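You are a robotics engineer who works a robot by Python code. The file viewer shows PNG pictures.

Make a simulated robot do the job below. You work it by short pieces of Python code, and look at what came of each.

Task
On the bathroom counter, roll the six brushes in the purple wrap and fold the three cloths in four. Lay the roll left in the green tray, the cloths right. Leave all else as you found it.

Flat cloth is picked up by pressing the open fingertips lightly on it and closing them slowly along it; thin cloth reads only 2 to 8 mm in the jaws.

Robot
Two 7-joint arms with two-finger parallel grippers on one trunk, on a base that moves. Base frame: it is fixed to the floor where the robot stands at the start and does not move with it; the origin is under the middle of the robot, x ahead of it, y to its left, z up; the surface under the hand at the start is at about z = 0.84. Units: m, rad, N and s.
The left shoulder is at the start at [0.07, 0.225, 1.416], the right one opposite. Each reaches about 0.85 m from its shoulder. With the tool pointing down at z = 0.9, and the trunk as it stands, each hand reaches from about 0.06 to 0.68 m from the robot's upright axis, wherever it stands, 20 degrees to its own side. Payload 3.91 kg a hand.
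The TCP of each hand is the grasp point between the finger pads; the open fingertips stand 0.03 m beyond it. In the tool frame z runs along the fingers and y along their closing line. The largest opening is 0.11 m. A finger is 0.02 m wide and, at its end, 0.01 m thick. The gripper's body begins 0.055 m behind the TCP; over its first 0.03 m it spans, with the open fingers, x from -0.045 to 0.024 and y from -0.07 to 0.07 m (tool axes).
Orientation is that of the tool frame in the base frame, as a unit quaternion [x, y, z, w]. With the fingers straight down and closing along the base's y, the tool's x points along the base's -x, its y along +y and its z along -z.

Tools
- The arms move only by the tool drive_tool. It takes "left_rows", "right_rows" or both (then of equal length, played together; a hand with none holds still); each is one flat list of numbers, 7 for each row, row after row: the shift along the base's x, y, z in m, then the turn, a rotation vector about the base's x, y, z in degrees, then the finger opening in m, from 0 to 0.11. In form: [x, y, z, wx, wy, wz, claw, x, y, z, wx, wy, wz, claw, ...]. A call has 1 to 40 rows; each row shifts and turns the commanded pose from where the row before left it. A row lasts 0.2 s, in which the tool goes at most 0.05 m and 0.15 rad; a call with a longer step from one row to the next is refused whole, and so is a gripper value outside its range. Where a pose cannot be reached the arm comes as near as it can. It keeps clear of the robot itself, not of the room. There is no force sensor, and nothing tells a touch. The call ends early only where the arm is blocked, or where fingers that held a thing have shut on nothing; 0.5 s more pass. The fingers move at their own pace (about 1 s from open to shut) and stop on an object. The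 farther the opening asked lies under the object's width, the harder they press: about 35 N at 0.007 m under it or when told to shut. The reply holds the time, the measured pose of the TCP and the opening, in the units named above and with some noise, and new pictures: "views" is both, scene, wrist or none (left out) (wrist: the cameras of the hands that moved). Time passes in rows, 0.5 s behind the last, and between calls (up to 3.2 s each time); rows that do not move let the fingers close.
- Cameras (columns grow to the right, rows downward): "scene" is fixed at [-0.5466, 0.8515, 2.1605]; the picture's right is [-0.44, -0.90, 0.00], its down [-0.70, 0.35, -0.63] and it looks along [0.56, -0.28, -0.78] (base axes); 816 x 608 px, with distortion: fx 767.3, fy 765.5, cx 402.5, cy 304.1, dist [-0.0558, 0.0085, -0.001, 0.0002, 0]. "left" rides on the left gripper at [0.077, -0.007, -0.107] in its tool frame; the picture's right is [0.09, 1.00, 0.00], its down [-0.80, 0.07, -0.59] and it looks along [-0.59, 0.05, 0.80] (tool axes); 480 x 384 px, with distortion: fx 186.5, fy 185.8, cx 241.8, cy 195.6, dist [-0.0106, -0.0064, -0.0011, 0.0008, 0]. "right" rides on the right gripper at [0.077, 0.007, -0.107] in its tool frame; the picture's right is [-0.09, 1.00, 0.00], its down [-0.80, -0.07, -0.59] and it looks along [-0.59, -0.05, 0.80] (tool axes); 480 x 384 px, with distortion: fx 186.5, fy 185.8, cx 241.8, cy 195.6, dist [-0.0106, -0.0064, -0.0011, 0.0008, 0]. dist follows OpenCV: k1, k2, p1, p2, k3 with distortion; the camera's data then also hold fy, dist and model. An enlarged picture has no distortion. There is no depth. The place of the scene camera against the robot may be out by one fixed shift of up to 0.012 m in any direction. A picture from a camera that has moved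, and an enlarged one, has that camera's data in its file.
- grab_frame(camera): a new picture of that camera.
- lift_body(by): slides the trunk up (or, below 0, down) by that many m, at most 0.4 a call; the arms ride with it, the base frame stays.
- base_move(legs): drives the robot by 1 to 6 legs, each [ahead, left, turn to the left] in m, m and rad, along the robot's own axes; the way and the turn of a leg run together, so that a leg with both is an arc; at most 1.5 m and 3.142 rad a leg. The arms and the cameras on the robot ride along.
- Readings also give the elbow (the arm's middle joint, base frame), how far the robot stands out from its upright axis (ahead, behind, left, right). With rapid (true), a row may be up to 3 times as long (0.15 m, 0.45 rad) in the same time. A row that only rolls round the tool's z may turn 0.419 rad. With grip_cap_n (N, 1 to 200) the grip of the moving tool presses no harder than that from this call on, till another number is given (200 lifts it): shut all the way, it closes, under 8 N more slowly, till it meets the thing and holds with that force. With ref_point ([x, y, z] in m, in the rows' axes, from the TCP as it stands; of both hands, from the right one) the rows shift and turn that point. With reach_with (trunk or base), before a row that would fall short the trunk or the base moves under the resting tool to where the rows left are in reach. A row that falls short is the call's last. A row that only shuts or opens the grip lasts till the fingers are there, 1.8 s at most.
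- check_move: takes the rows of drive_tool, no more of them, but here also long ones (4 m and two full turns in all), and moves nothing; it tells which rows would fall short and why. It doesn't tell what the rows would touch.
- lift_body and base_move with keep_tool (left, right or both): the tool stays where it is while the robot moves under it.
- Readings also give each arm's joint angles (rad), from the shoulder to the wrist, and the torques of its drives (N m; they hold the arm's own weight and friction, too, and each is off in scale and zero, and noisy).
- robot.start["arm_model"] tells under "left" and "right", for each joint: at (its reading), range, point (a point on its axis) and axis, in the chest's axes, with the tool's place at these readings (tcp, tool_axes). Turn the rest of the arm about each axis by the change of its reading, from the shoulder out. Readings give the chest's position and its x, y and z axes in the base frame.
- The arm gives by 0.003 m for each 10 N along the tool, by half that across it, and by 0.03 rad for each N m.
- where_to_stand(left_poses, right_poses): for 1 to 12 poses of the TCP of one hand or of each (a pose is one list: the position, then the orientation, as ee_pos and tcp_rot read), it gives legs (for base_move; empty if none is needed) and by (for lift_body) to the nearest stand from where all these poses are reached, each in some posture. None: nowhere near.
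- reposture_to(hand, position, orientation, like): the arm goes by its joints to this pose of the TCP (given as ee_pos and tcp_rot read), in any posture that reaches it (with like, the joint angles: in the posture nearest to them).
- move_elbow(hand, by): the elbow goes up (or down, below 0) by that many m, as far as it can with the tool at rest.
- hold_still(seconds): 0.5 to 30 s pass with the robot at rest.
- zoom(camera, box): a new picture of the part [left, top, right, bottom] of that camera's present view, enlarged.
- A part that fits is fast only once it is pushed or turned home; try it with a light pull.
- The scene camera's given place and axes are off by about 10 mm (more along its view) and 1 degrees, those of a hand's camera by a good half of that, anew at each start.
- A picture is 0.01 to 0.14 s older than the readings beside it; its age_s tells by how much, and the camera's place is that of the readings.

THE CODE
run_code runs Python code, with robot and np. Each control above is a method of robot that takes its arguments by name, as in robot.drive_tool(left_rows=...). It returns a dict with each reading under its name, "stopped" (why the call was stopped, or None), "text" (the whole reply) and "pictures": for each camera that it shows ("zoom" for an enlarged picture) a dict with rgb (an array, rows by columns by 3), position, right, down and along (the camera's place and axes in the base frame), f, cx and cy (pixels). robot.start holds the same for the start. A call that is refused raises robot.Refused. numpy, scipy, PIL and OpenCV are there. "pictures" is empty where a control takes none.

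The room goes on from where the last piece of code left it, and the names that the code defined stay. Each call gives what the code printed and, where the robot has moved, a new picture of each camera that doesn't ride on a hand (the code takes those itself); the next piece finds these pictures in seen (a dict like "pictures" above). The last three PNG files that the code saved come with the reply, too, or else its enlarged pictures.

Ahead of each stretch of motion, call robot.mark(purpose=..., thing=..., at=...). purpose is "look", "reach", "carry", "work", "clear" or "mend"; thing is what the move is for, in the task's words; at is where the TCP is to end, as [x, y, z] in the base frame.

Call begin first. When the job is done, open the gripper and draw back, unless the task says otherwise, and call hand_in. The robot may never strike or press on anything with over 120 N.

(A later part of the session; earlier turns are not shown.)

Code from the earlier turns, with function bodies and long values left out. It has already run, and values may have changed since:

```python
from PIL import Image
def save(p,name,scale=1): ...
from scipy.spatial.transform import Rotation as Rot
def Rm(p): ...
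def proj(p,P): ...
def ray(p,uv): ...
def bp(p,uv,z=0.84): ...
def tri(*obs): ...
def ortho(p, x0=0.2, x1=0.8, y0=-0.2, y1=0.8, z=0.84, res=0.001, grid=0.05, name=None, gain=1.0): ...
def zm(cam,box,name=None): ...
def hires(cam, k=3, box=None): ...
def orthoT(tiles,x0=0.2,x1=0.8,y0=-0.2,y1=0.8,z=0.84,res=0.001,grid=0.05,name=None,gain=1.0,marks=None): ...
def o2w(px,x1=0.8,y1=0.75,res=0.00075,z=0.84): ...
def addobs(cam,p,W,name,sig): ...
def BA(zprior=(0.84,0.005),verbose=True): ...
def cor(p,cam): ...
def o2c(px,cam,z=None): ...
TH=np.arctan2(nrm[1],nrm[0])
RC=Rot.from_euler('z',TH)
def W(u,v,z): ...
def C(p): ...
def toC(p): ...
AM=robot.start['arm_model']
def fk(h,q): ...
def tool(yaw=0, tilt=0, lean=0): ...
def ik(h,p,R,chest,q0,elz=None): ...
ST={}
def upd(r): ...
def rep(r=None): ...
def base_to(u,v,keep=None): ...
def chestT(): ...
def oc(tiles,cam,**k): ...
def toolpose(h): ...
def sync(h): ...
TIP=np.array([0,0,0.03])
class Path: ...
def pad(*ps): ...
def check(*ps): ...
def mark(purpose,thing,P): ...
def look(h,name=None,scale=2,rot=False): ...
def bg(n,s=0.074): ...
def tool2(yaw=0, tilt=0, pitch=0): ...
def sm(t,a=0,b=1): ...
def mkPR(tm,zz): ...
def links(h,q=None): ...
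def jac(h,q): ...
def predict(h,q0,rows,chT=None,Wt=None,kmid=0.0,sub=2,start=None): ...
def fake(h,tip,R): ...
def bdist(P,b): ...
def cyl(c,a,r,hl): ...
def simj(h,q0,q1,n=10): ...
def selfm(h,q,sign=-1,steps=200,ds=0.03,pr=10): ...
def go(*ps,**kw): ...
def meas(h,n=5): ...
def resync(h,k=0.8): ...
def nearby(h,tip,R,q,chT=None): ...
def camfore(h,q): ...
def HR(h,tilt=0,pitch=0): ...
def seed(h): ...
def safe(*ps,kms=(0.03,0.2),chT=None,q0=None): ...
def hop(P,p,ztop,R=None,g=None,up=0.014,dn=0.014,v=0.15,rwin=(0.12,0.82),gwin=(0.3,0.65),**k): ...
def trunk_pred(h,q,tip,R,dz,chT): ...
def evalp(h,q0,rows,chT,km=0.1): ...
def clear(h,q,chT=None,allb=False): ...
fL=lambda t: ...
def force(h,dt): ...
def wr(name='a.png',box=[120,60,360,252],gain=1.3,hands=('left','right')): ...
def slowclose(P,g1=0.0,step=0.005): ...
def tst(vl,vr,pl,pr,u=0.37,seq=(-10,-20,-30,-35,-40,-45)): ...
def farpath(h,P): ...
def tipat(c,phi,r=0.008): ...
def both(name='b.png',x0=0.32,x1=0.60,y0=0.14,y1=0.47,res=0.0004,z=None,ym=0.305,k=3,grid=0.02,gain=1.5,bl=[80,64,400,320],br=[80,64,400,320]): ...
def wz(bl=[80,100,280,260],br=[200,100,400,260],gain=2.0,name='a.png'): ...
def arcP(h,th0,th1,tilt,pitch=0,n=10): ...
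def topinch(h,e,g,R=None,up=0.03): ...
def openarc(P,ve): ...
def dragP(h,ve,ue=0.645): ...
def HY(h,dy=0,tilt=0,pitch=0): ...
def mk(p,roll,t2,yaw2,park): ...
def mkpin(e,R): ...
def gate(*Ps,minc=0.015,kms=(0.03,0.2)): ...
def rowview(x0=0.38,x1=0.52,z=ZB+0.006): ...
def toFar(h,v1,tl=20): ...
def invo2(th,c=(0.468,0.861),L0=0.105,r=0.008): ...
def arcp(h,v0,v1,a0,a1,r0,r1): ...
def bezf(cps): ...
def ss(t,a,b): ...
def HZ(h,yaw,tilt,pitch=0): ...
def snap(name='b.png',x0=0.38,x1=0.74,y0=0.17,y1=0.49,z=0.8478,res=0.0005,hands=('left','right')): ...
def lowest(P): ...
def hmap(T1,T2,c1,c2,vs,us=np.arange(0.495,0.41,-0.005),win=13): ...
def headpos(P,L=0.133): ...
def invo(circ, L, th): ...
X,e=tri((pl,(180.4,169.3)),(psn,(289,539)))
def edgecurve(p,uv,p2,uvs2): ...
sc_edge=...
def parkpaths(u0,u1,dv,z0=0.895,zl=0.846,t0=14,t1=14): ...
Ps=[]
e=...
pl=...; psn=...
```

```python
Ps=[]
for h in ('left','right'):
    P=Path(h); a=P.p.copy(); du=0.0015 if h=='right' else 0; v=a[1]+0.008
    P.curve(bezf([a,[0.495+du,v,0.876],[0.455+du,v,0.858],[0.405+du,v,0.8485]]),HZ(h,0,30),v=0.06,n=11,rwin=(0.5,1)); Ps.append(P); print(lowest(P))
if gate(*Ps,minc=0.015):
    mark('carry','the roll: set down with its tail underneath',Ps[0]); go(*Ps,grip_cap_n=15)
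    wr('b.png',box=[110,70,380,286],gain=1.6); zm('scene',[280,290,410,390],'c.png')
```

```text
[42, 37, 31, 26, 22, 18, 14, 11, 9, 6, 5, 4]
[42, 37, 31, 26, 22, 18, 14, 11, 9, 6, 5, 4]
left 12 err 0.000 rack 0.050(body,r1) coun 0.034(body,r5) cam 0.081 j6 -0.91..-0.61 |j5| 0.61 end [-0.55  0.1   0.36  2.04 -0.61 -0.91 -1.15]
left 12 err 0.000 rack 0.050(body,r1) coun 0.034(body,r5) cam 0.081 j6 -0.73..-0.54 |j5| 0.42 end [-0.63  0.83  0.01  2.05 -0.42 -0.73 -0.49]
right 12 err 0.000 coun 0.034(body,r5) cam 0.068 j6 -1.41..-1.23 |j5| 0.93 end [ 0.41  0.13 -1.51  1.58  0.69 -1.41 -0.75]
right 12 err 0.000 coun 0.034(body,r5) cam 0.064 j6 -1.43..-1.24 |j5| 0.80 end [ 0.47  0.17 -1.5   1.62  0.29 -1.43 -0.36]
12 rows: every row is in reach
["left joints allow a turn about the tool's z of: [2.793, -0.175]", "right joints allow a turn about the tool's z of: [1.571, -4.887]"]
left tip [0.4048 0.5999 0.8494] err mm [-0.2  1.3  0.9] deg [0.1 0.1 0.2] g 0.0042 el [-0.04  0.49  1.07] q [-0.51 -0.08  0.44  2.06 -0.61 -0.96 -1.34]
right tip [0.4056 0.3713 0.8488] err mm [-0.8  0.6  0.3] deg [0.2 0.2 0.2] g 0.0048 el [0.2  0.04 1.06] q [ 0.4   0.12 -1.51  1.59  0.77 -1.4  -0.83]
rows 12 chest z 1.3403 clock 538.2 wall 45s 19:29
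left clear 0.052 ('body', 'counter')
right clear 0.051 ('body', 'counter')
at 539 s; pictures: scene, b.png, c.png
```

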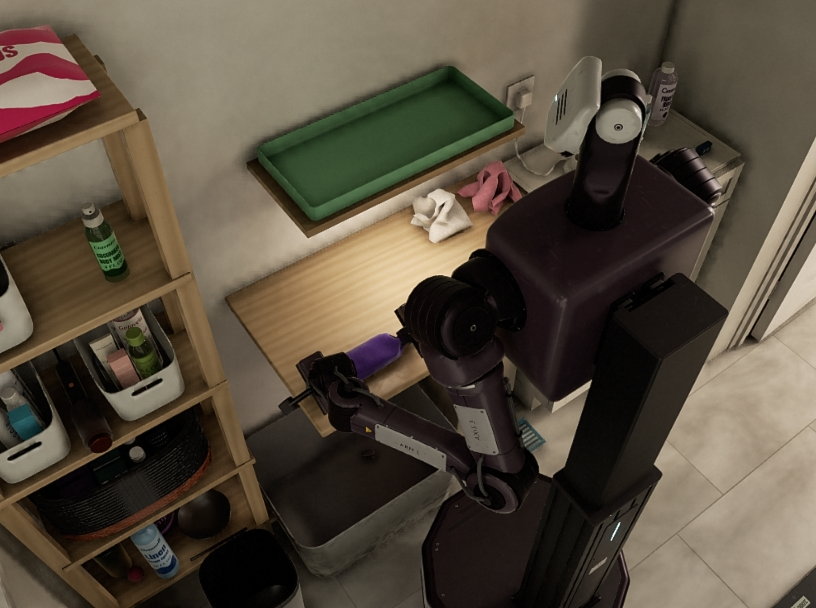

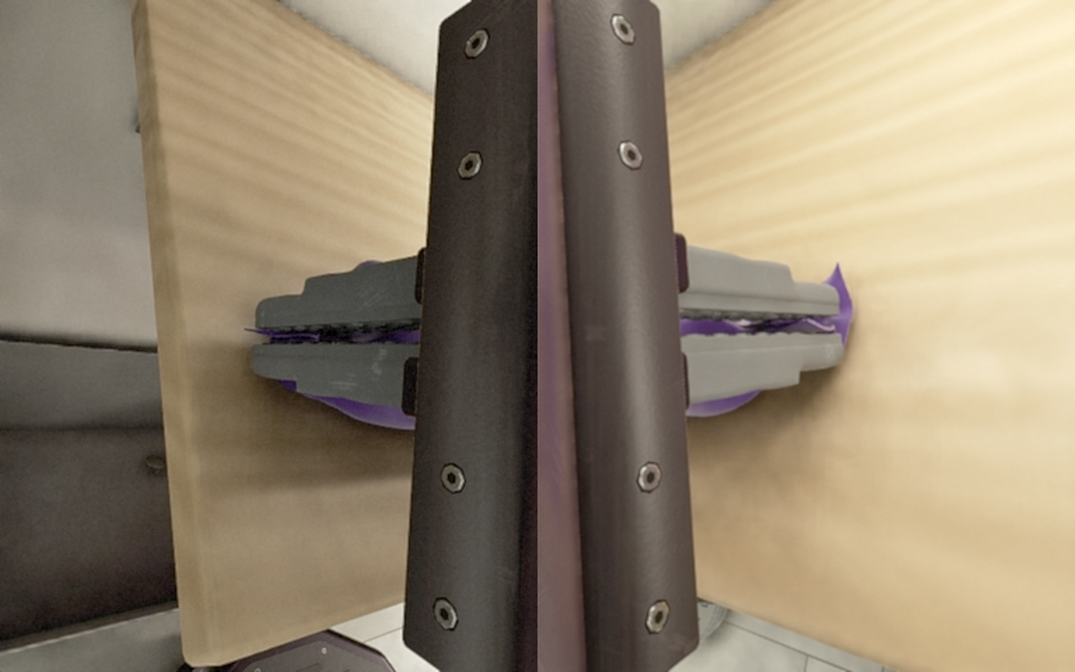

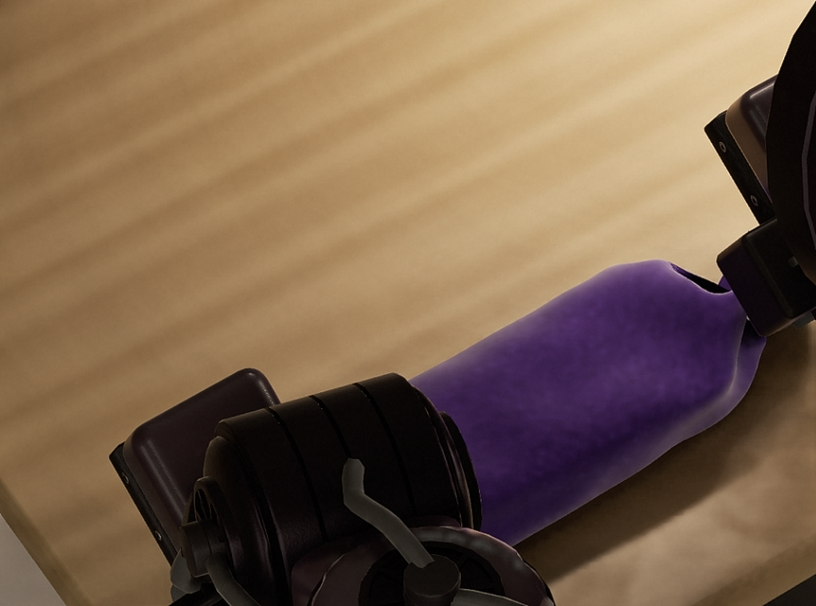

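```python
Ps=[]
for h,s in (('left',1),('right',-1)):
    P=Path(h); a=P.p.copy()
    P.line(a+[0,0,0.004],g=0.016,n=1); P.rows=P.rows[-1:]; P.hold(1); P.line(a+[0,0.002*s,0.012],g=0.04,v=0.03,n=2)
    P.curve(bezf([P.p,a+[-0.003,0.008*s,0.035],a+[0.0,0.014*s,0.06]]),HZ(h,0,12),0.085,v=0.08,n=5,ease=(False,True),gwin=(0,0.7)); Ps.append(P); print(lowest(P))
if gate(*Ps,minc=0.015):
    mark('clear','the roll',Ps[0]); go(*Ps,grip_cap_n=200)
    upd(robot.hold_still(seconds=1.0))
    wr('a.png',box=[110,70,380,286],gain=1.6)
    TL1=hires('left',4,[0,96,480,288]); TR1=hires('right',4,[0,96,480,288]); kw=dict(x0=0.33,x1=0.48,res=0.0003,grid=0.01,gain=1.6,z=0.853)
    Image.fromarray(np.hstack([oc(TL1,'left',y0=0.48,y1=0.64,**kw),oc(TR1,'right',y0=0.33,y1=0.49,**kw)])).save('b.png'); zm('scene',[280,290,430,402],'c.png')
```

```text
[4, 4, 4, 6, 6, 17, 28, 41, 52, 58]
[4, 4, 4, 6, 6, 17, 28, 41, 52, 58]
left 10 err 0.001 coun 0.053(body,r1) cam 0.068 j6 -1.68..-0.97 |j5| 1.43 end [-0.06 -0.35  0.7   2.08 -0.75 -1.68 -1.58]
left 10 err 0.000 coun 0.053(body,r1) cam 0.080 j6 -0.97..-0.63 |j5| 1.34 end [-0.08  1.08 -0.17  2.01 -1.34 -0.63  0.34]
right 10 err 0.000 coun 0.053(body,r2) cam 0.058 j6 -1.73..-1.41 |j5| 0.76 end [ 0.28  0.03 -1.09  1.7   0.51 -1.73 -0.99]
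right 10 err 0.000 coun 0.053(body,r2) cam 0.048 j6 -1.71..-1.42 |j5| 0.70 end [ 0.21  0.01 -0.95  1.73  0.05 -1.71 -0.67]
10 rows: every row is in reach
["left joints allow a turn about the tool's z of: [3.491, -2.618]", "right joints allow a turn about the tool's z of: [0.349, -2.967]"]
left tip [0.4054 0.6133 0.9087] err mm [0.2 0.6 0.2] deg [ 0.3 -0.3  0.1] g 0.0854 el [0.09 0.75 1.16] q [-0.13  0.95 -0.04  2.02 -1.45 -0.72  0.31]
right tip [0.4045 0.3575 0.909 ] err mm [-2.   1.   0.5] deg [0. 0. 0.] g 0.0851 el [0.18 0.06 1.06] q [ 0.3   0.05 -1.15  1.72  0.64 -1.74 -1.06]
rows 10 chest z 1.3406 clock 546.0 wall 29s 19:31
left clear 0.076 ('j5', 'rack')
right clear 0.087 ('j6', 'shelf')
at 547 s; pictures: scene, a.png, b.png, c.png
```

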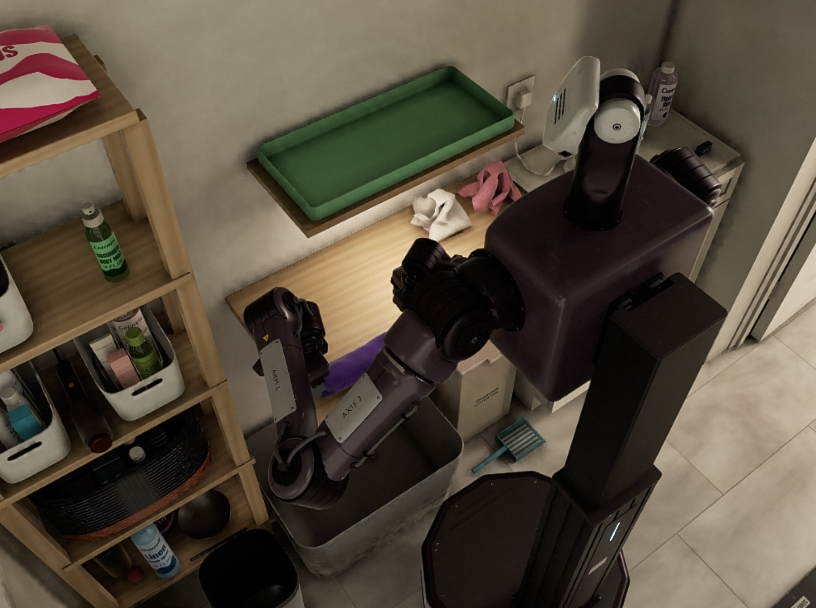

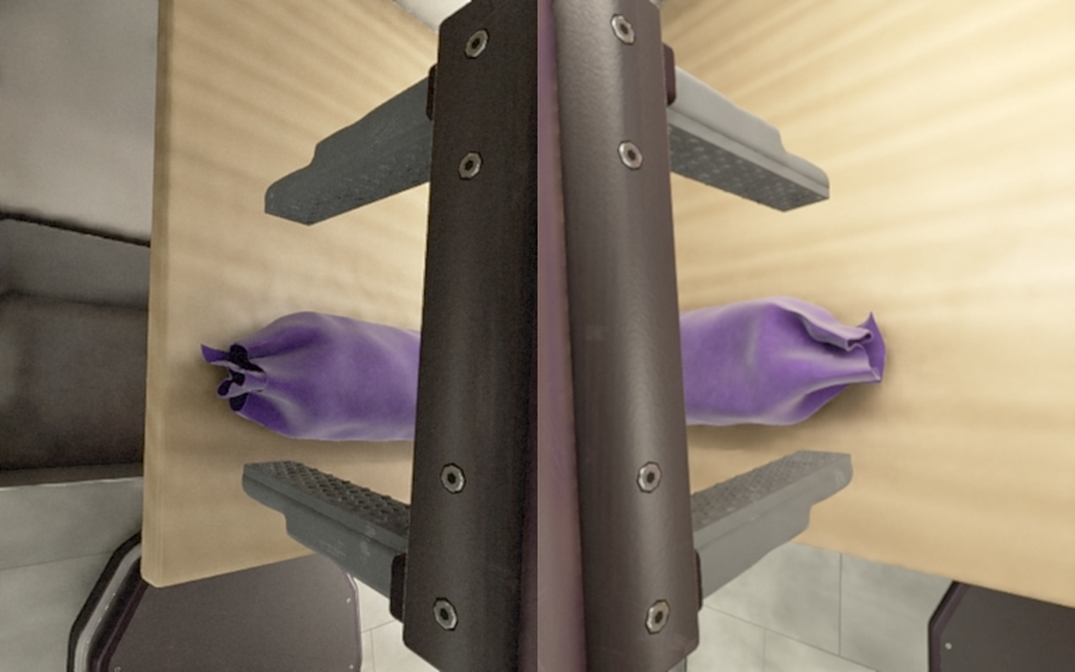

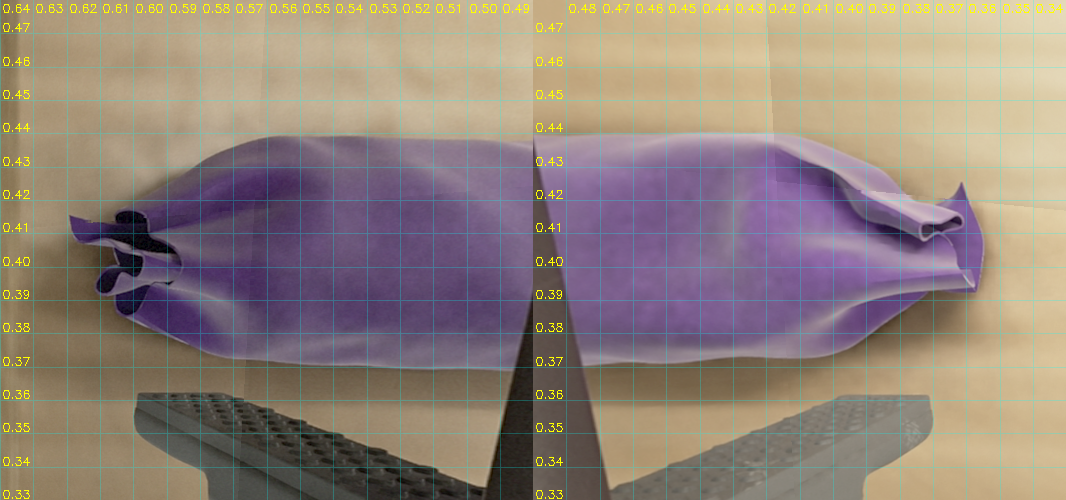

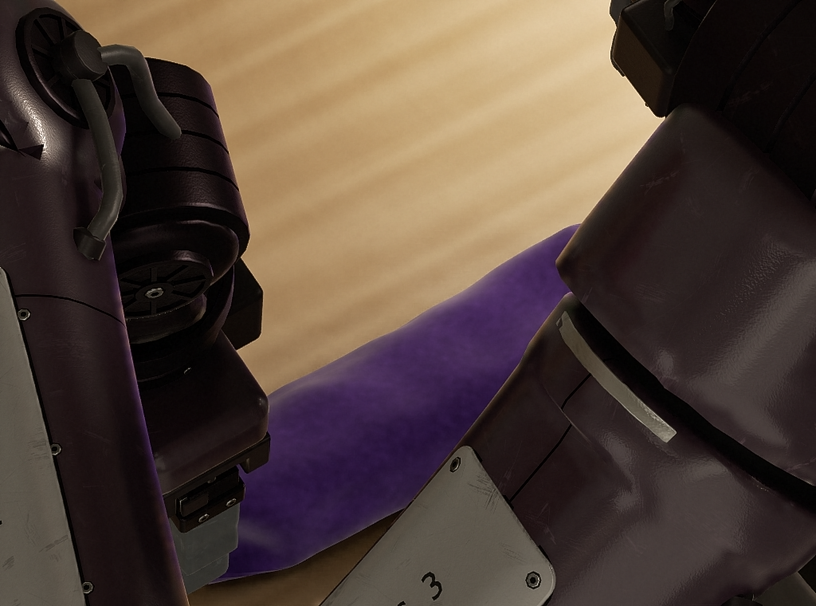

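```python
TS=hires('scene',3,[272,202,816,608])
a=oc(TS,'scene',x0=-0.4,x1=0.8,y0=-0.6,y1=0.9,z=0.02,res=0.002,grid=0.1,gain=1.8); Image.fromarray(a).save('b.png')
print({k:ST[k] for k in ST if 'stand' in k or 'robot' in k or 'trunk' in k})
print(C(np.r_[ST['robot x, y, heading'][:2],0]))
pr=look('right'); pl=look('left')
im=np.hstack([np.rot90(pl['rgb'],1),np.rot90(pr['rgb'],-1)]); Image.fromarray((255*(im/255.)**(1/1.6)).astype(np.uint8)).resize((1152,720),Image.LANCZOS).save('a.png')
zm('scene',[395,150,535,255],'c.png')
```

```text
{'trunk travel left (down, up)': [-0.836, 0.104], 'robot x, y, heading': [-0.02, 0.2823, 0.136], 'stands out': [0.44, 0.26, 0.55, 0.29]}
[0.02049916 0.28226419 0.        ]
at 547 s; pictures: b.png, a.png, c.png
```

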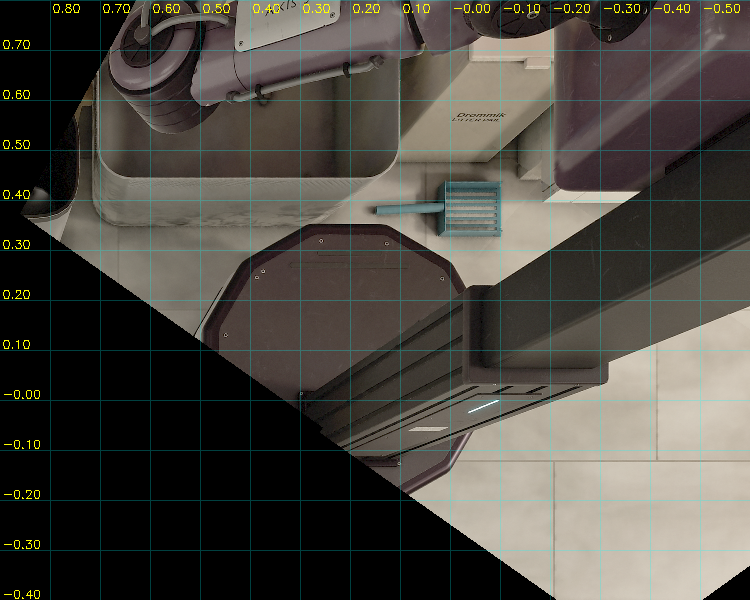

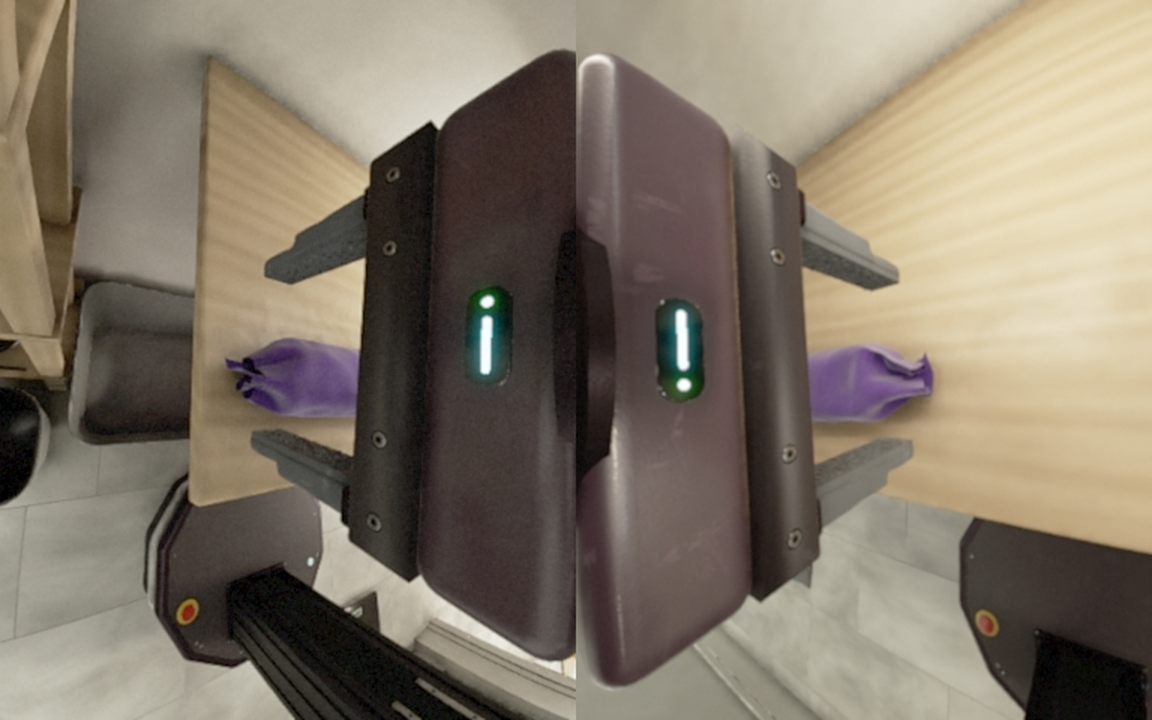

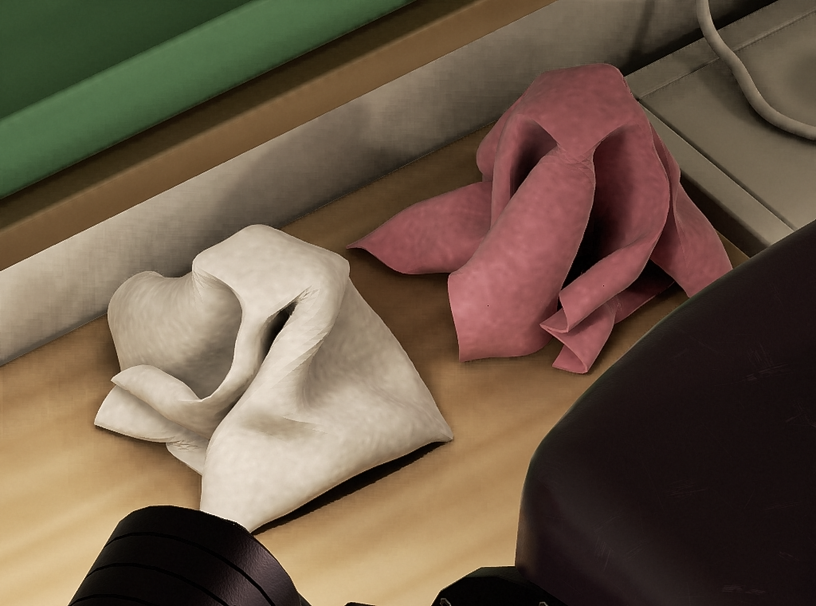

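```python
def after_base():
    for h in ('left','right'): sync(h)
tgt=np.array(ST['right_ee_pos'])+RC.apply([0,-0.16,0])
robot.mark(purpose='reach',thing='grey cloth',at=[float(x) for x in tgt])
r=base_to(0.02,0.12); print(r['text'][-300:], r.get('stopped')); after_base(); rep(); print(C(np.r_[ST['robot x, y, heading'][:2],0]),ST['robot x, y, heading'][2]-TH)
```

```text
18, 0.23]
right_elbow: [0.195, -0.07, 1.056]
trunk travel left (down, up): [-0.836, 0.104]
robot x, y, heading: [0.0002, 0.1272, 0.138]
stands out: [0.44, 0.26, 0.55, 0.29]
chest position: [0.0036, 0.1275, 1.3406]
chest axes: [[0.9902, 0.14, -0.0026], [-0.14, 0.9902, -0.0013], [0.0024, 0.0017, 1.0]] None
left p [0.397  0.4561 0.9384] z [ 0.212  0.005 -0.977] y [0.98 0.   0.21] g 0.0854 el [0.086 0.593 1.165] q [-0.13  0.95 -0.03  2.02 -1.45 -0.71  0.31]
right p [0.3975 0.2003 0.9377] z [ 0.207  0.004 -0.978] y [-0.98 -0.   -0.21] g 0.0851 el [ 0.183 -0.097  1.056] q [ 0.3   0.05 -1.14  1.72  0.64 -1.74 -1.07]
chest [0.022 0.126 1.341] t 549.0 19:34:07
[0.01835397 0.12586903 0.        ] -0.0052251982394868335
at 549 s; pictures: scene
```

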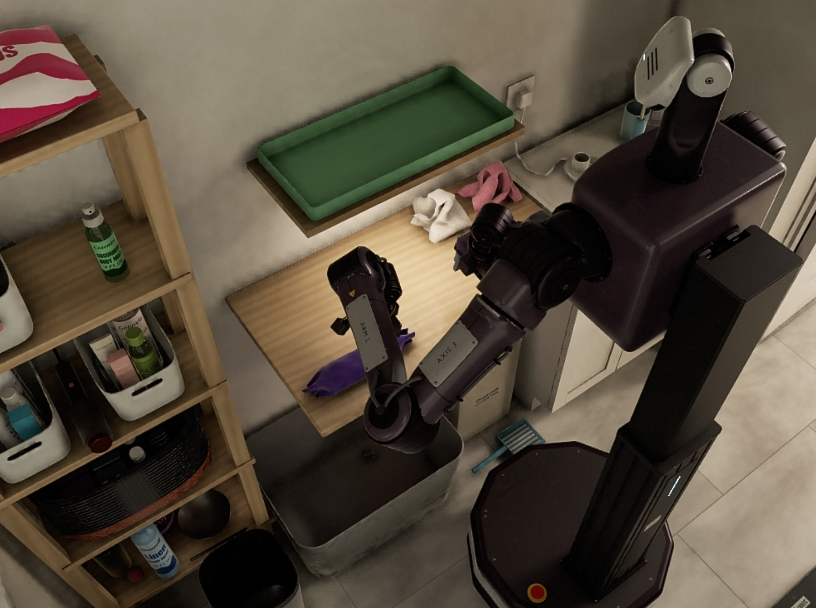

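```python
PL=Path('left'); a=PL.p.copy(); PL.curve(bezf([a,[0.41,0.33,0.95],[0.445,0.105,0.955]]),HZ('left',0,15),0.06,v=0.2,n=8)
PR=Path('right'); a=PR.p.copy(); PR.curve(bezf([a,[0.41,0.14,0.97],[0.43,0.0,0.975],[0.445,-0.10,0.97]]),HZ('right',0,14),0.09,v=0.2,n=8)
print(lowest(PR))
if gate(PL,PR,minc=0.02):
    mark('reach','grey cloth',PR); go(PL,PR,grip_cap_n=200)
    TL1=hires('left',4,[0,0,480,288]); TR1=hires('right',4,[0,0,480,288]); kw=dict(x0=0.34,x1=0.74,y0=-0.17,y1=0.20,res=0.0006,grid=0.02,gain=2.0,z=0.845)
    Image.fromarray(np.hstack([oc(TL1,'left',**kw),oc(TR1,'right',**kw)])).save('b.png'); wr('a.png',box=[120,60,360,252],gain=2.2)
```

```text
[68, 85, 98, 108, 114, 117, 119, 119, 118, 117]
left 11 err 0.000 shel 0.045(body,r11) cam 0.081 j6 -0.69..-0.47 |j5| 1.43 end [ 1.38  0.21 -1.7   1.74 -1.42 -0.47  1.53]
left 11 err 0.000 shel 0.045(body,r11) cam 0.081 j6 -0.65..-0.46 |j5| 1.43 end [ 1.38  0.21 -1.69  1.73 -1.43 -0.48  1.52]
right 10 err 0.000 shel 0.035(body,r8) cam 0.058 j6 -1.86..-1.76 |j5| 0.63 end [-0.1   0.25 -0.25  2.17  0.63 -1.82 -1.87]
right 10 err 0.000 shel 0.035(body,r8) cam 0.054 j6 -1.84..-1.76 |j5| 0.54 end [-0.15  0.09 -0.09  2.19  0.21 -1.79 -1.67]
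11 rows: every row is in reach
["left joints allow a turn about the tool's z of: [4.712, -1.396]", "right joints allow a turn about the tool's z of: [1.047, -1.571]"]
left tip [0.4446 0.1046 0.9554] err mm [-0.4 -0.5  0.4] deg [ 0.1 -0.1 -0. ] g 0.0603 el [0.39 0.38 1.32] q [ 1.52  0.17 -1.85  1.77 -1.31 -0.37  1.61]
right tip [ 0.4451 -0.0998  0.9697] err mm [ 0.1  0.2 -0.3] deg [ 0.1 -0.1 -0. ] g 0.088 el [ 0.08 -0.19  1.05] q [-0.08  0.31 -0.3   2.17  0.77 -1.83 -1.93]
rows 11 chest z 1.3408 clock 552.2 wall 5s 19:34
left clear 0.045 ('body', 'shelf')
right clear 0.062 ('body', 'shelf')
at 552 s; pictures: scene, b.png, a.png
```

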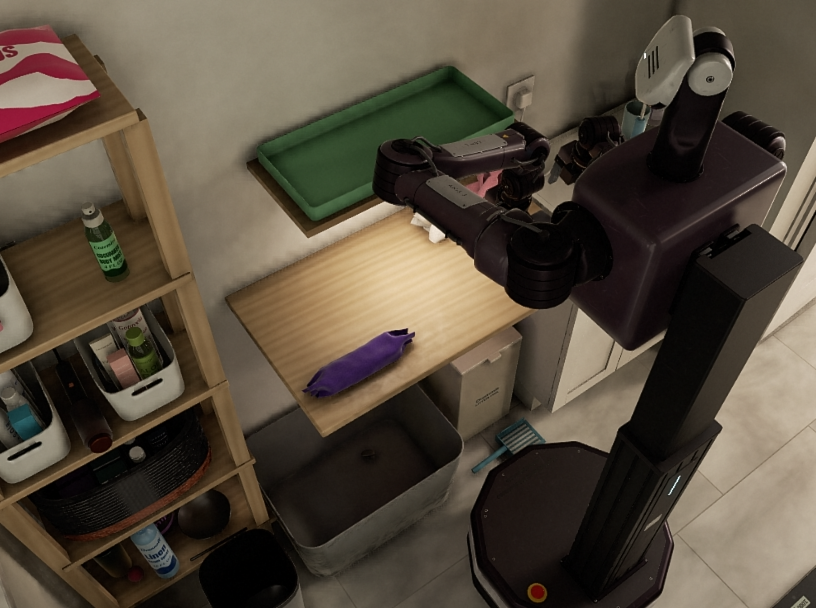

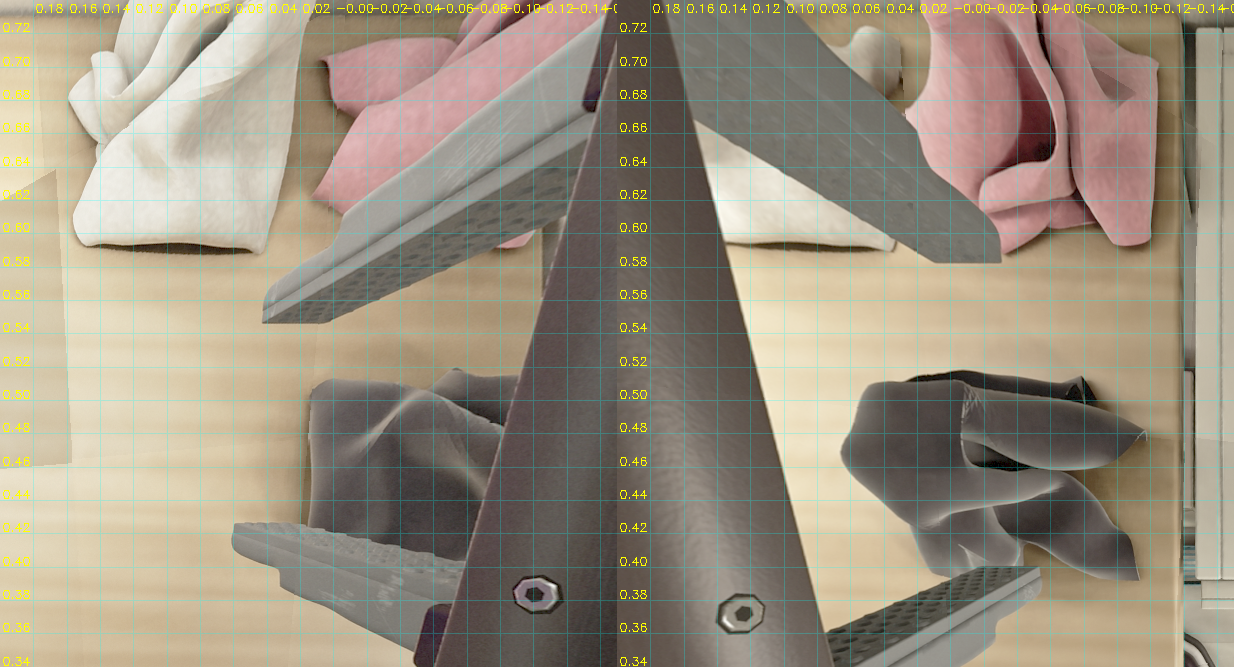

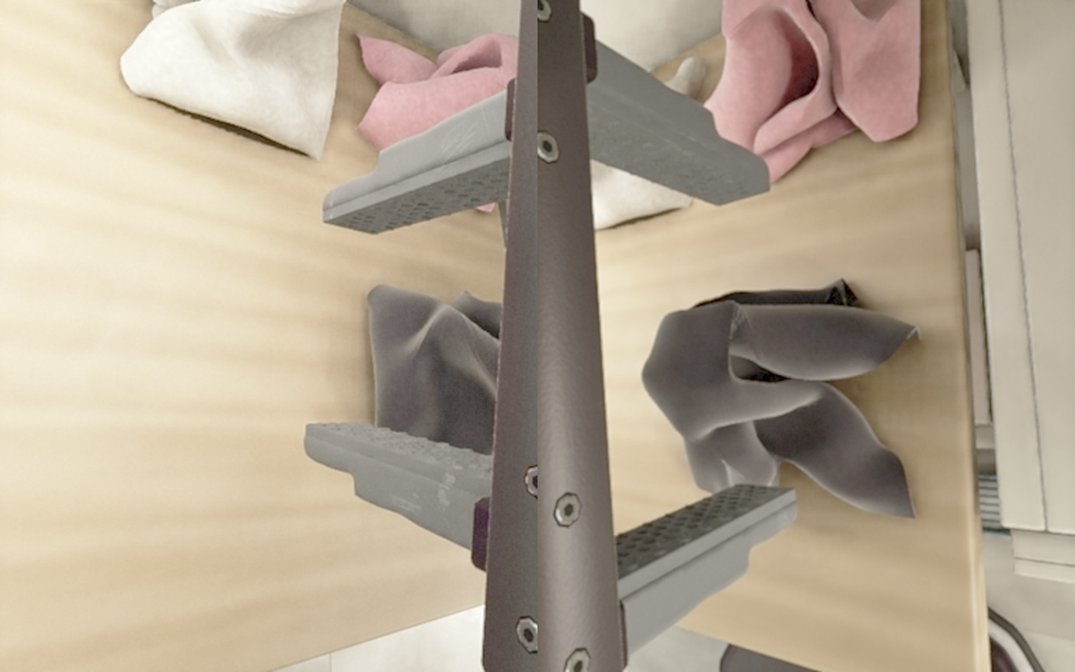

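```python
def rotview(h,box,name,gain=2.2,size=1.0):
    p=cor(zm(h,box),h); im=np.rot90(p['rgb'],1 if h=='left' else -1); im=(255*(im/255.)**(1/gain)).astype(np.uint8)
    if name: Image.fromarray(im).resize((int(im.shape[1]*size),int(im.shape[0]*size)),Image.LANCZOS).save(name)
    return p,im
def boxfor(h,pts,m=8):
    p=cor(look(h),h); uv=np.array([proj(p,W(*q)) for q in pts]); lo=uv.min(0)-m; hi=uv.max(0)+m; c=(lo+hi)/2
    W_,H_=(816,608) if h=='scene' else (480,384); w=max(hi[0]-lo[0],(hi[1]-lo[1])*W_/H_); w=min(w,W_); hh=w*H_/W_
    l=np.clip(c[0]-w/2,0,W_-w); t=np.clip(c[1]-hh/2,0,H_-hh); return [int(l),int(t),int(l+w),int(t+hh)]
pts=[(u,v,z) for u in (0.385,0.52) for v in (-0.125,0.02) for z in (0.84,)]+[(0.46,-0.02,0.92)]
bl=boxfor('left',pts); br=boxfor('right',pts); print(bl,br)
pl,a=rotview('left',bl,'a.png',2.4,2.2); pr,b=rotview('right',br,'b.png',2.4,2.2)
out=selfm('left',ST['left_joint angles'],-1,steps=160,pr=12)
```

```text
[170, 177, 272, 259] [188, 96, 335, 213]
0 [ 1.51  0.17 -1.83  1.77 -1.33 -0.38  1.6 ] el [0.388 0.375 1.318] 0.045 ('body', 'shelf')
11 [ 1.34  0.2  -1.65  1.74 -1.48 -0.51  1.53] el [0.379 0.385 1.272] 0.045 ('body', 'shelf')
at 552 s; pictures: a.png, b.png
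```

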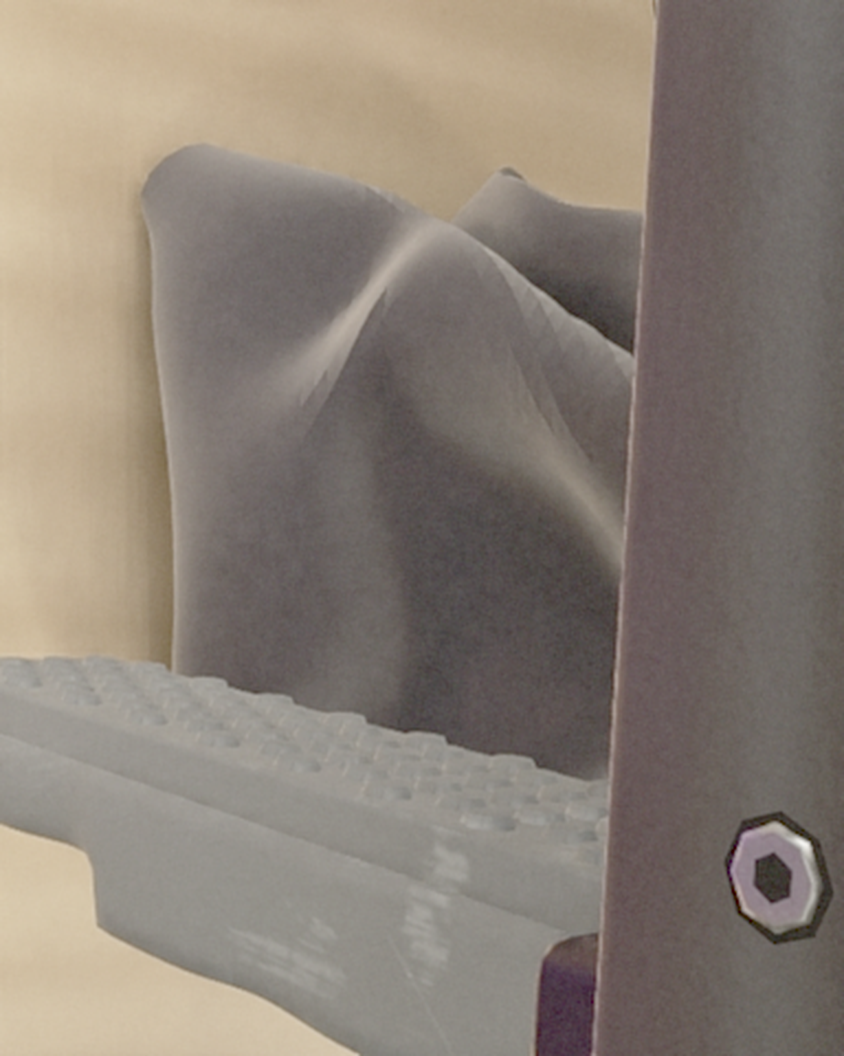

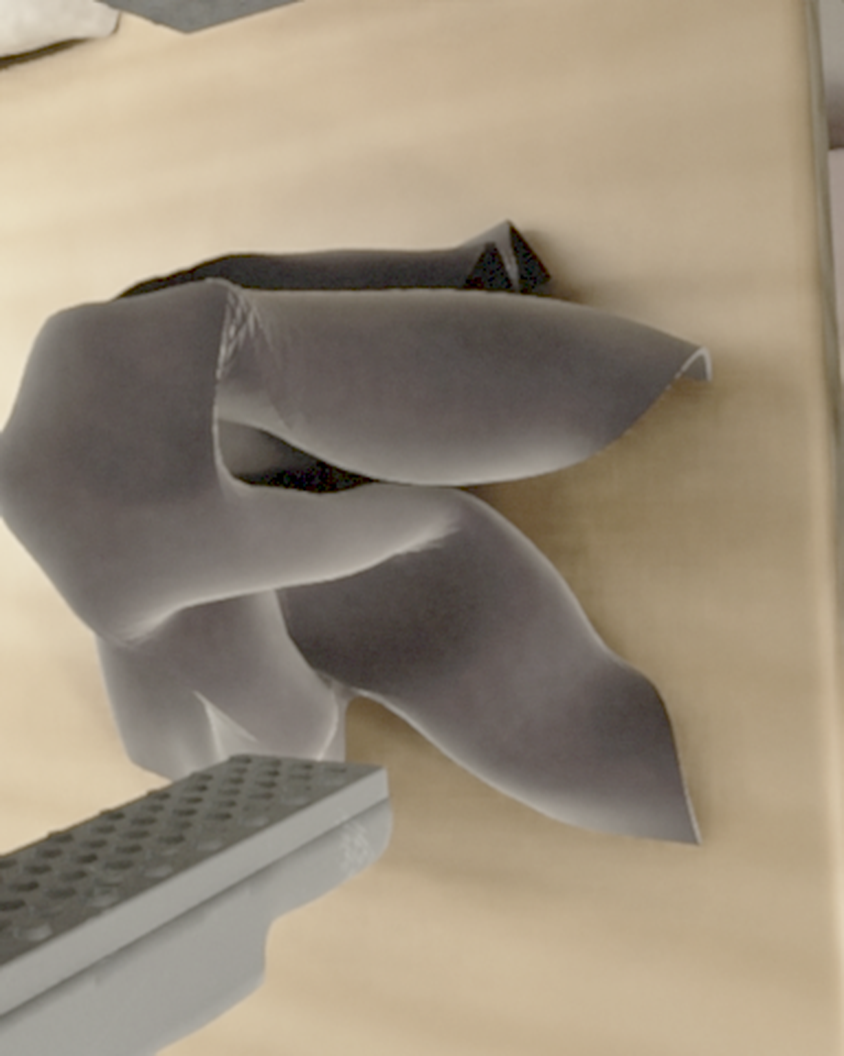

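```python
def ikc(h,tip,R,q0,elz=None):
    ch,Rc=chestT(); p=np.array(tip)-R.apply(TIP)
    q,e1,e2,pts=ik(h,Rc.T@(p-ch),Rot.from_matrix(Rc.T)*R,np.zeros(3),np.array(q0,float),None if elz is None else elz-ch[2])
    return q,e1,e2,pts@Rc.T+ch
def jpath(h,q0,q1,n=12):
    ch,Rc=chestT()
    for t in np.linspace(0,1,n):
        q=np.array(q0)+(np.array(q1)-np.array(q0))*t; a,b,pts,_=fk(h,q); c=clear(h,q)
        print('%.2f'%t,'tip',np.round(Rc@(a+b@TIP)+ch,3),'el',np.round(Rc@pts[3]+ch,2),'%.3f'%c[0],c[1:],'cam %.3f'%camfore(h,q))
print(np.round(np.array(AM['left']['range']),2).tolist()); print(np.round(np.array(AM['right']['range']),2).tolist())
tipL=[0.39,0.20,0.99]; RL=HZ('left',0,8,40)
for elz in (1.05,1.12):
    q,e1,e2,pts=ikc('left',tipL,RL,[-0.1,0.3,-0.4,2.0,0.3,-1.4,-1.3],elz); print(np.round(q,2),e1,e2,np.round(pts[3],3),clear('left',q),camfore('left',q))
q,e1,e2,pts=ikc('left',tipL,RL,[-0.1,0.3,-0.4,2.0,0.3,-1.4,-1.3],1.07)
jpath('left',ST['left_joint angles'],q)
P=Path('left'); P.line(tipL,RL); safe(P)
```

```text
[[-1.15, 2.97], [-0.4, 2.57], [-2.57, 2.57], [0.03, 2.51], [-1.47, 1.47], [-2.01, 2.01], [-3.0, 3.0]]
[[-1.15, 2.97], [-0.4, 2.57], [-2.57, 2.57], [0.03, 2.51], [-1.47, 1.47], [-2.01, 2.01], [-3.0, 3.0]]
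[-0.22 -0.39 -0.05  2.21  0.78 -2.   -2.39] 0.0027205729256514753 1.6426887476014627 [0.049 0.23  1.067] (np.float64(0.06187036189328406), 'body', 'shelf') 0.08133777596363026
[-0.22 -0.39 -0.05  2.21  0.78 -2.   -2.39] 0.002720628825679053 1.6426811643989803 [0.049 0.23  1.067] (np.float64(0.06187133435948459), 'body', 'shelf') 0.08133777597163197
0.00 tip [0.442 0.102 0.957] el [0.39 0.37 1.32] 0.045 ('body', 'shelf') cam 0.081
0.09 tip [ 0.396 -0.025  0.982] el [0.38 0.36 1.28] 0.069 ('body', 'shelf') cam 0.081
0.18 tip [ 0.363 -0.122  1.049] el [0.37 0.34 1.24] 0.071 ('upper', 'shelf') cam 0.081
0.27 tip [ 0.358 -0.178  1.137] el [0.35 0.33 1.2 ] 0.086 ('upper', 'shelf') cam 0.081
0.36 tip [ 0.386 -0.188  1.22 ] el [0.33 0.31 1.16] 0.092 ('body', 'shelf') cam 0.080
0.45 tip [ 0.437 -0.157  1.273] el [0.3  0.3  1.13] 0.090 ('body', 'shelf') cam 0.077
0.55 tip [ 0.493 -0.096  1.282] el [0.26 0.29 1.1 ] 0.074 ('body', 'shelf') cam 0.073
0.64 tip [ 0.533 -0.021  1.248] el [0.22 0.28 1.08] 0.050 ('body', 'shelf') cam 0.072
0.73 tip [0.542 0.054 1.183] el [0.18 0.26 1.07] 0.022 ('body', 'shelf') cam 0.075
0.82 tip [0.516 0.118 1.107] el [0.14 0.25 1.06] 0.000 ('body', 'shelf') cam 0.081
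0.91 tip [0.461 0.166 1.038] el [0.09 0.24 1.06] 0.000 ('body', 'shelf') cam 0.081
1.00 tip [0.39  0.198 0.988] el [0.05 0.23 1.07] 0.062 ('body', 'shelf') cam 0.081
left 7 rows err 0.000 shel 0.041(body,r2) cam 0.081 j6 -0.39..0.01 |j5| 1.25 end [ 1.32  1.2  -1.79  2.2  -0.62  0.01  0.8 ]
left 7 rows err 0.000 shel 0.041(body,r2) cam 0.081 j6 -0.42..-0.01 |j5| 1.27 end [ 1.03  1.21 -1.46  2.2  -0.73 -0.01  0.76]
at 552 s; pictures: none, as the robot has not moved
```

```python
for tipL,RL in (([0.39,0.20,0.99],HZ('left',0,8,40)),([0.39,0.25,0.97],HZ('left',0,20,25)),([0.40,0.28,0.96],HZ('left',0,35,15))):
    P=Path('left'); P.line(tipL,RL); Q=safe(P,kms=(0.05,)); out=selfm('left',Q[-1],-1,steps=200,pr=16); print()
```

```text
left 7 rows err 0.000 shel 0.041(body,r2) cam 0.081 j6 -0.39..0.01 |j5| 1.25 end [ 1.27  1.2  -1.74  2.2  -0.63  0.01  0.8 ]
0 [ 1.26  1.2  -1.72  2.2  -0.64  0.01  0.79] el [0.209 0.617 1.301] 0.059 ('body', 'shelf')
16 [ 0.95  1.2  -1.37  2.2  -0.76 -0.02  0.75] el [0.196 0.617 1.272] 0.059 ('body', 'shelf')
32 [ 0.65  1.16 -1.02  2.19 -0.88 -0.06  0.7 ] el [0.181 0.612 1.24 ] 0.059 ('body', 'shelf')
48 [ 0.38  1.05 -0.69  2.17 -1.05 -0.11  0.65] el [0.164 0.598 1.199] 0.059 ('body', 'shelf')
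64 [ 0.18  0.86 -0.39  2.15 -1.27 -0.21  0.58] el [0.145 0.567 1.147] 0.059 ('body', 'shelf')
76 [ 0.1   0.67 -0.21  2.12 -1.47 -0.3   0.53] el [0.132 0.527 1.107] 0.059 ('body', 'shelf')

left 6 rows err 0.000 shel 0.046(body,r1) cam 0.081 j6 -0.51..-0.37 |j5| 1.26 end [ 1.37  1.28 -1.9   2.34 -0.61 -0.37  0.69]
0 [ 1.35  1.28 -1.88  2.34 -0.62 -0.37  0.68] el [0.19  0.626 1.314] 0.093 ('body', 'shelf')
16 [ 1.03  1.3  -1.53  2.33 -0.7  -0.39  0.65] el [0.177 0.628 1.291] 0.093 ('body', 'shelf')
32 [ 0.71  1.28 -1.19  2.33 -0.78 -0.41  0.62] el [0.164 0.626 1.269] 0.093 ('body', 'shelf')
48 [ 0.4   1.22 -0.84  2.32 -0.87 -0.43  0.57] el [0.148 0.621 1.241] 0.093 ('body', 'shelf')
64 [ 0.13  1.09 -0.51  2.31 -1.02 -0.48  0.51] el [0.126 0.607 1.199] 0.093 ('body', 'shelf')
80 [-0.05  0.86 -0.23  2.29 -1.24 -0.56  0.43] el [0.099 0.569 1.142] 0.093 ('body', 'shelf')
94 [-0.12  0.6  -0.06  2.27 -1.48 -0.67  0.36] el [0.081 0.513 1.093] 0.093 ('body', 'shelf')

left 7 rows err 0.000 shel 0.048(body,r1) cam 0.081 j6 -0.82..-0.42 |j5| 1.28 end [ 1.39  1.32 -2.19  2.4  -0.18 -0.74  0.31]
0 [ 1.37  1.32 -2.17  2.4  -0.18 -0.74  0.31] el [0.176 0.631 1.314] 0.118 ('body', 'shelf')
16 [ 1.04  1.36 -1.82  2.4  -0.23 -0.75  0.26] el [0.159 0.634 1.297] 0.118 ('body', 'shelf')
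32 [ 0.72  1.37 -1.48  2.4  -0.27 -0.75  0.22] el [0.144 0.634 1.283] 0.118 ('body', 'shelf')
48 [ 0.39  1.35 -1.13  2.4  -0.31 -0.76  0.18] el [0.13  0.633 1.269] 0.118 ('body', 'shelf')
64 [ 0.06  1.3  -0.79  2.4  -0.36 -0.77  0.13] el [0.111 0.63  1.25 ] 0.118 ('body', 'shelf')
80 [-0.23  1.18 -0.46  2.4  -0.44 -0.78  0.03] el [0.08  0.619 1.219] 0.118 ('body', 'shelf')
96 [-0.44  0.93 -0.19  2.39 -0.58 -0.82 -0.13] el [0.031 0.583 1.169] 0.118 ('body', 'shelf')
112 [-0.52  0.59 -0.01  2.39 -0.75 -0.88 -0.34] el [-0.017  0.513  1.117] 0.118 ('body', 'shelf')
128 [-0.55  0.24  0.12  2.38 -0.91 -0.96 -0.57] el [-0.045  0.418  1.083] 0.118 ('body', 'shelf')
142 [-0.54 -0.07  0.23  2.37 -1.01 -1.04 -0.8 ] el [-0.048  0.328  1.075] 0.118 ('body', 'shelf')
at 552 s; pictures: none, as the robot has not moved
```

```python
A=C(bp(pr,(479-843/2.2,0) if False else (843/2.2,383-698/2.2),0.8415)); print('A',np.round(A,4))
def px(h,x,y,s): return (479-y/s,x/s) if h=='left' else (y/s,383-x/s)
for q in ((698,843),(665,700),(560,822),(470,775)): print(np.round(C(bp(pr,px('right',*q,2.2),0.8415)),4))
b=np.array([np.cos(np.radians(42)),np.sin(np.radians(42)),0]); e=np.r_[A[:2],0.8391]+0.008*b
PR=Path('right'); a=PR.p.copy(); PR.curve(bezf([a,[0.41,-0.112,0.93],e+[0,0,0.05],e+[0,0,0.012]]),HZ('right',42,0),0.032,v=0.14,n=8,rwin=(0,0.8),gwin=(0,0.5))
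PL=Path('left'); PL.line([0.39,0.21,0.99],HZ('left',0,8,40),0.05)
print(lowest(PR))
if gate(PL,PR,minc=0.02):
    mark('reach','grey cloth: a corner',PR); go(PL,PR,grip_cap_n=200)
    rotview('right',[160,110,360,270],'a.png',2.0,2); rotview('left',[90,20,390,260],'b.png',2.0,2)
```

```text
A [ 0.3919 -0.1121  0.8415]
[ 0.3919 -0.1121  0.8415]
[ 0.4164 -0.1071  0.8415]
[ 0.393  -0.0875  0.8415]
[ 0.4001 -0.0696  0.8415]
[112, 101, 87, 72, 57, 41, 23, 11]
left 7 err 0.000 shel 0.041(body,r2) cam 0.081 j6 -0.39..0.04 |j5| 1.25 end [ 1.32  1.23 -1.79  2.2  -0.62  0.04  0.78]
left 7 err 0.000 shel 0.041(body,r2) cam 0.081 j6 -0.42..0.01 |j5| 1.27 end [ 1.03  1.24 -1.46  2.2  -0.72  0.01  0.74]
right 8 err 0.000  cam 0.081 j6 -1.83..-1.71 |j5| 0.74 end [-0.21  0.1  -0.14  1.92  0.44 -1.71 -2.59]
right 8 err 0.000  cam 0.081 j6 -1.82..-1.70 |j5| 0.68 end [-0.23  0.02 -0.02  1.94  0.07 -1.7  -2.35]
8 rows: every row is in reach
["left joints allow a turn about the tool's z of: [3.84, -2.269]", "right joints allow a turn about the tool's z of: [1.92, -1.047]"]
left tip [0.3895 0.2096 0.9907] err mm [-0.5 -0.5  0.7] deg [0.1 0.2 0.1] g 0.0513 el [0.21 0.62 1.31] q [ 1.36  1.22 -1.83  2.22 -0.62  0.02  0.81]
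right tip [ 0.3978 -0.1066  0.8509] err mm [-0.   0.1 -0.2] deg [0.2 0.  0.1] g 0.0319 el [ 0.04 -0.13  1.04] q [-0.22  0.09 -0.13  1.92  0.49 -1.71 -2.64]
rows 8 chest z 1.3408 clock 554.9 wall 5s 19:37
left clear 0.062 ('body', 'shelf')
right clear 0.097 ('body', 'counter')
at 555 s; pictures: scene, a.png, b.png
```

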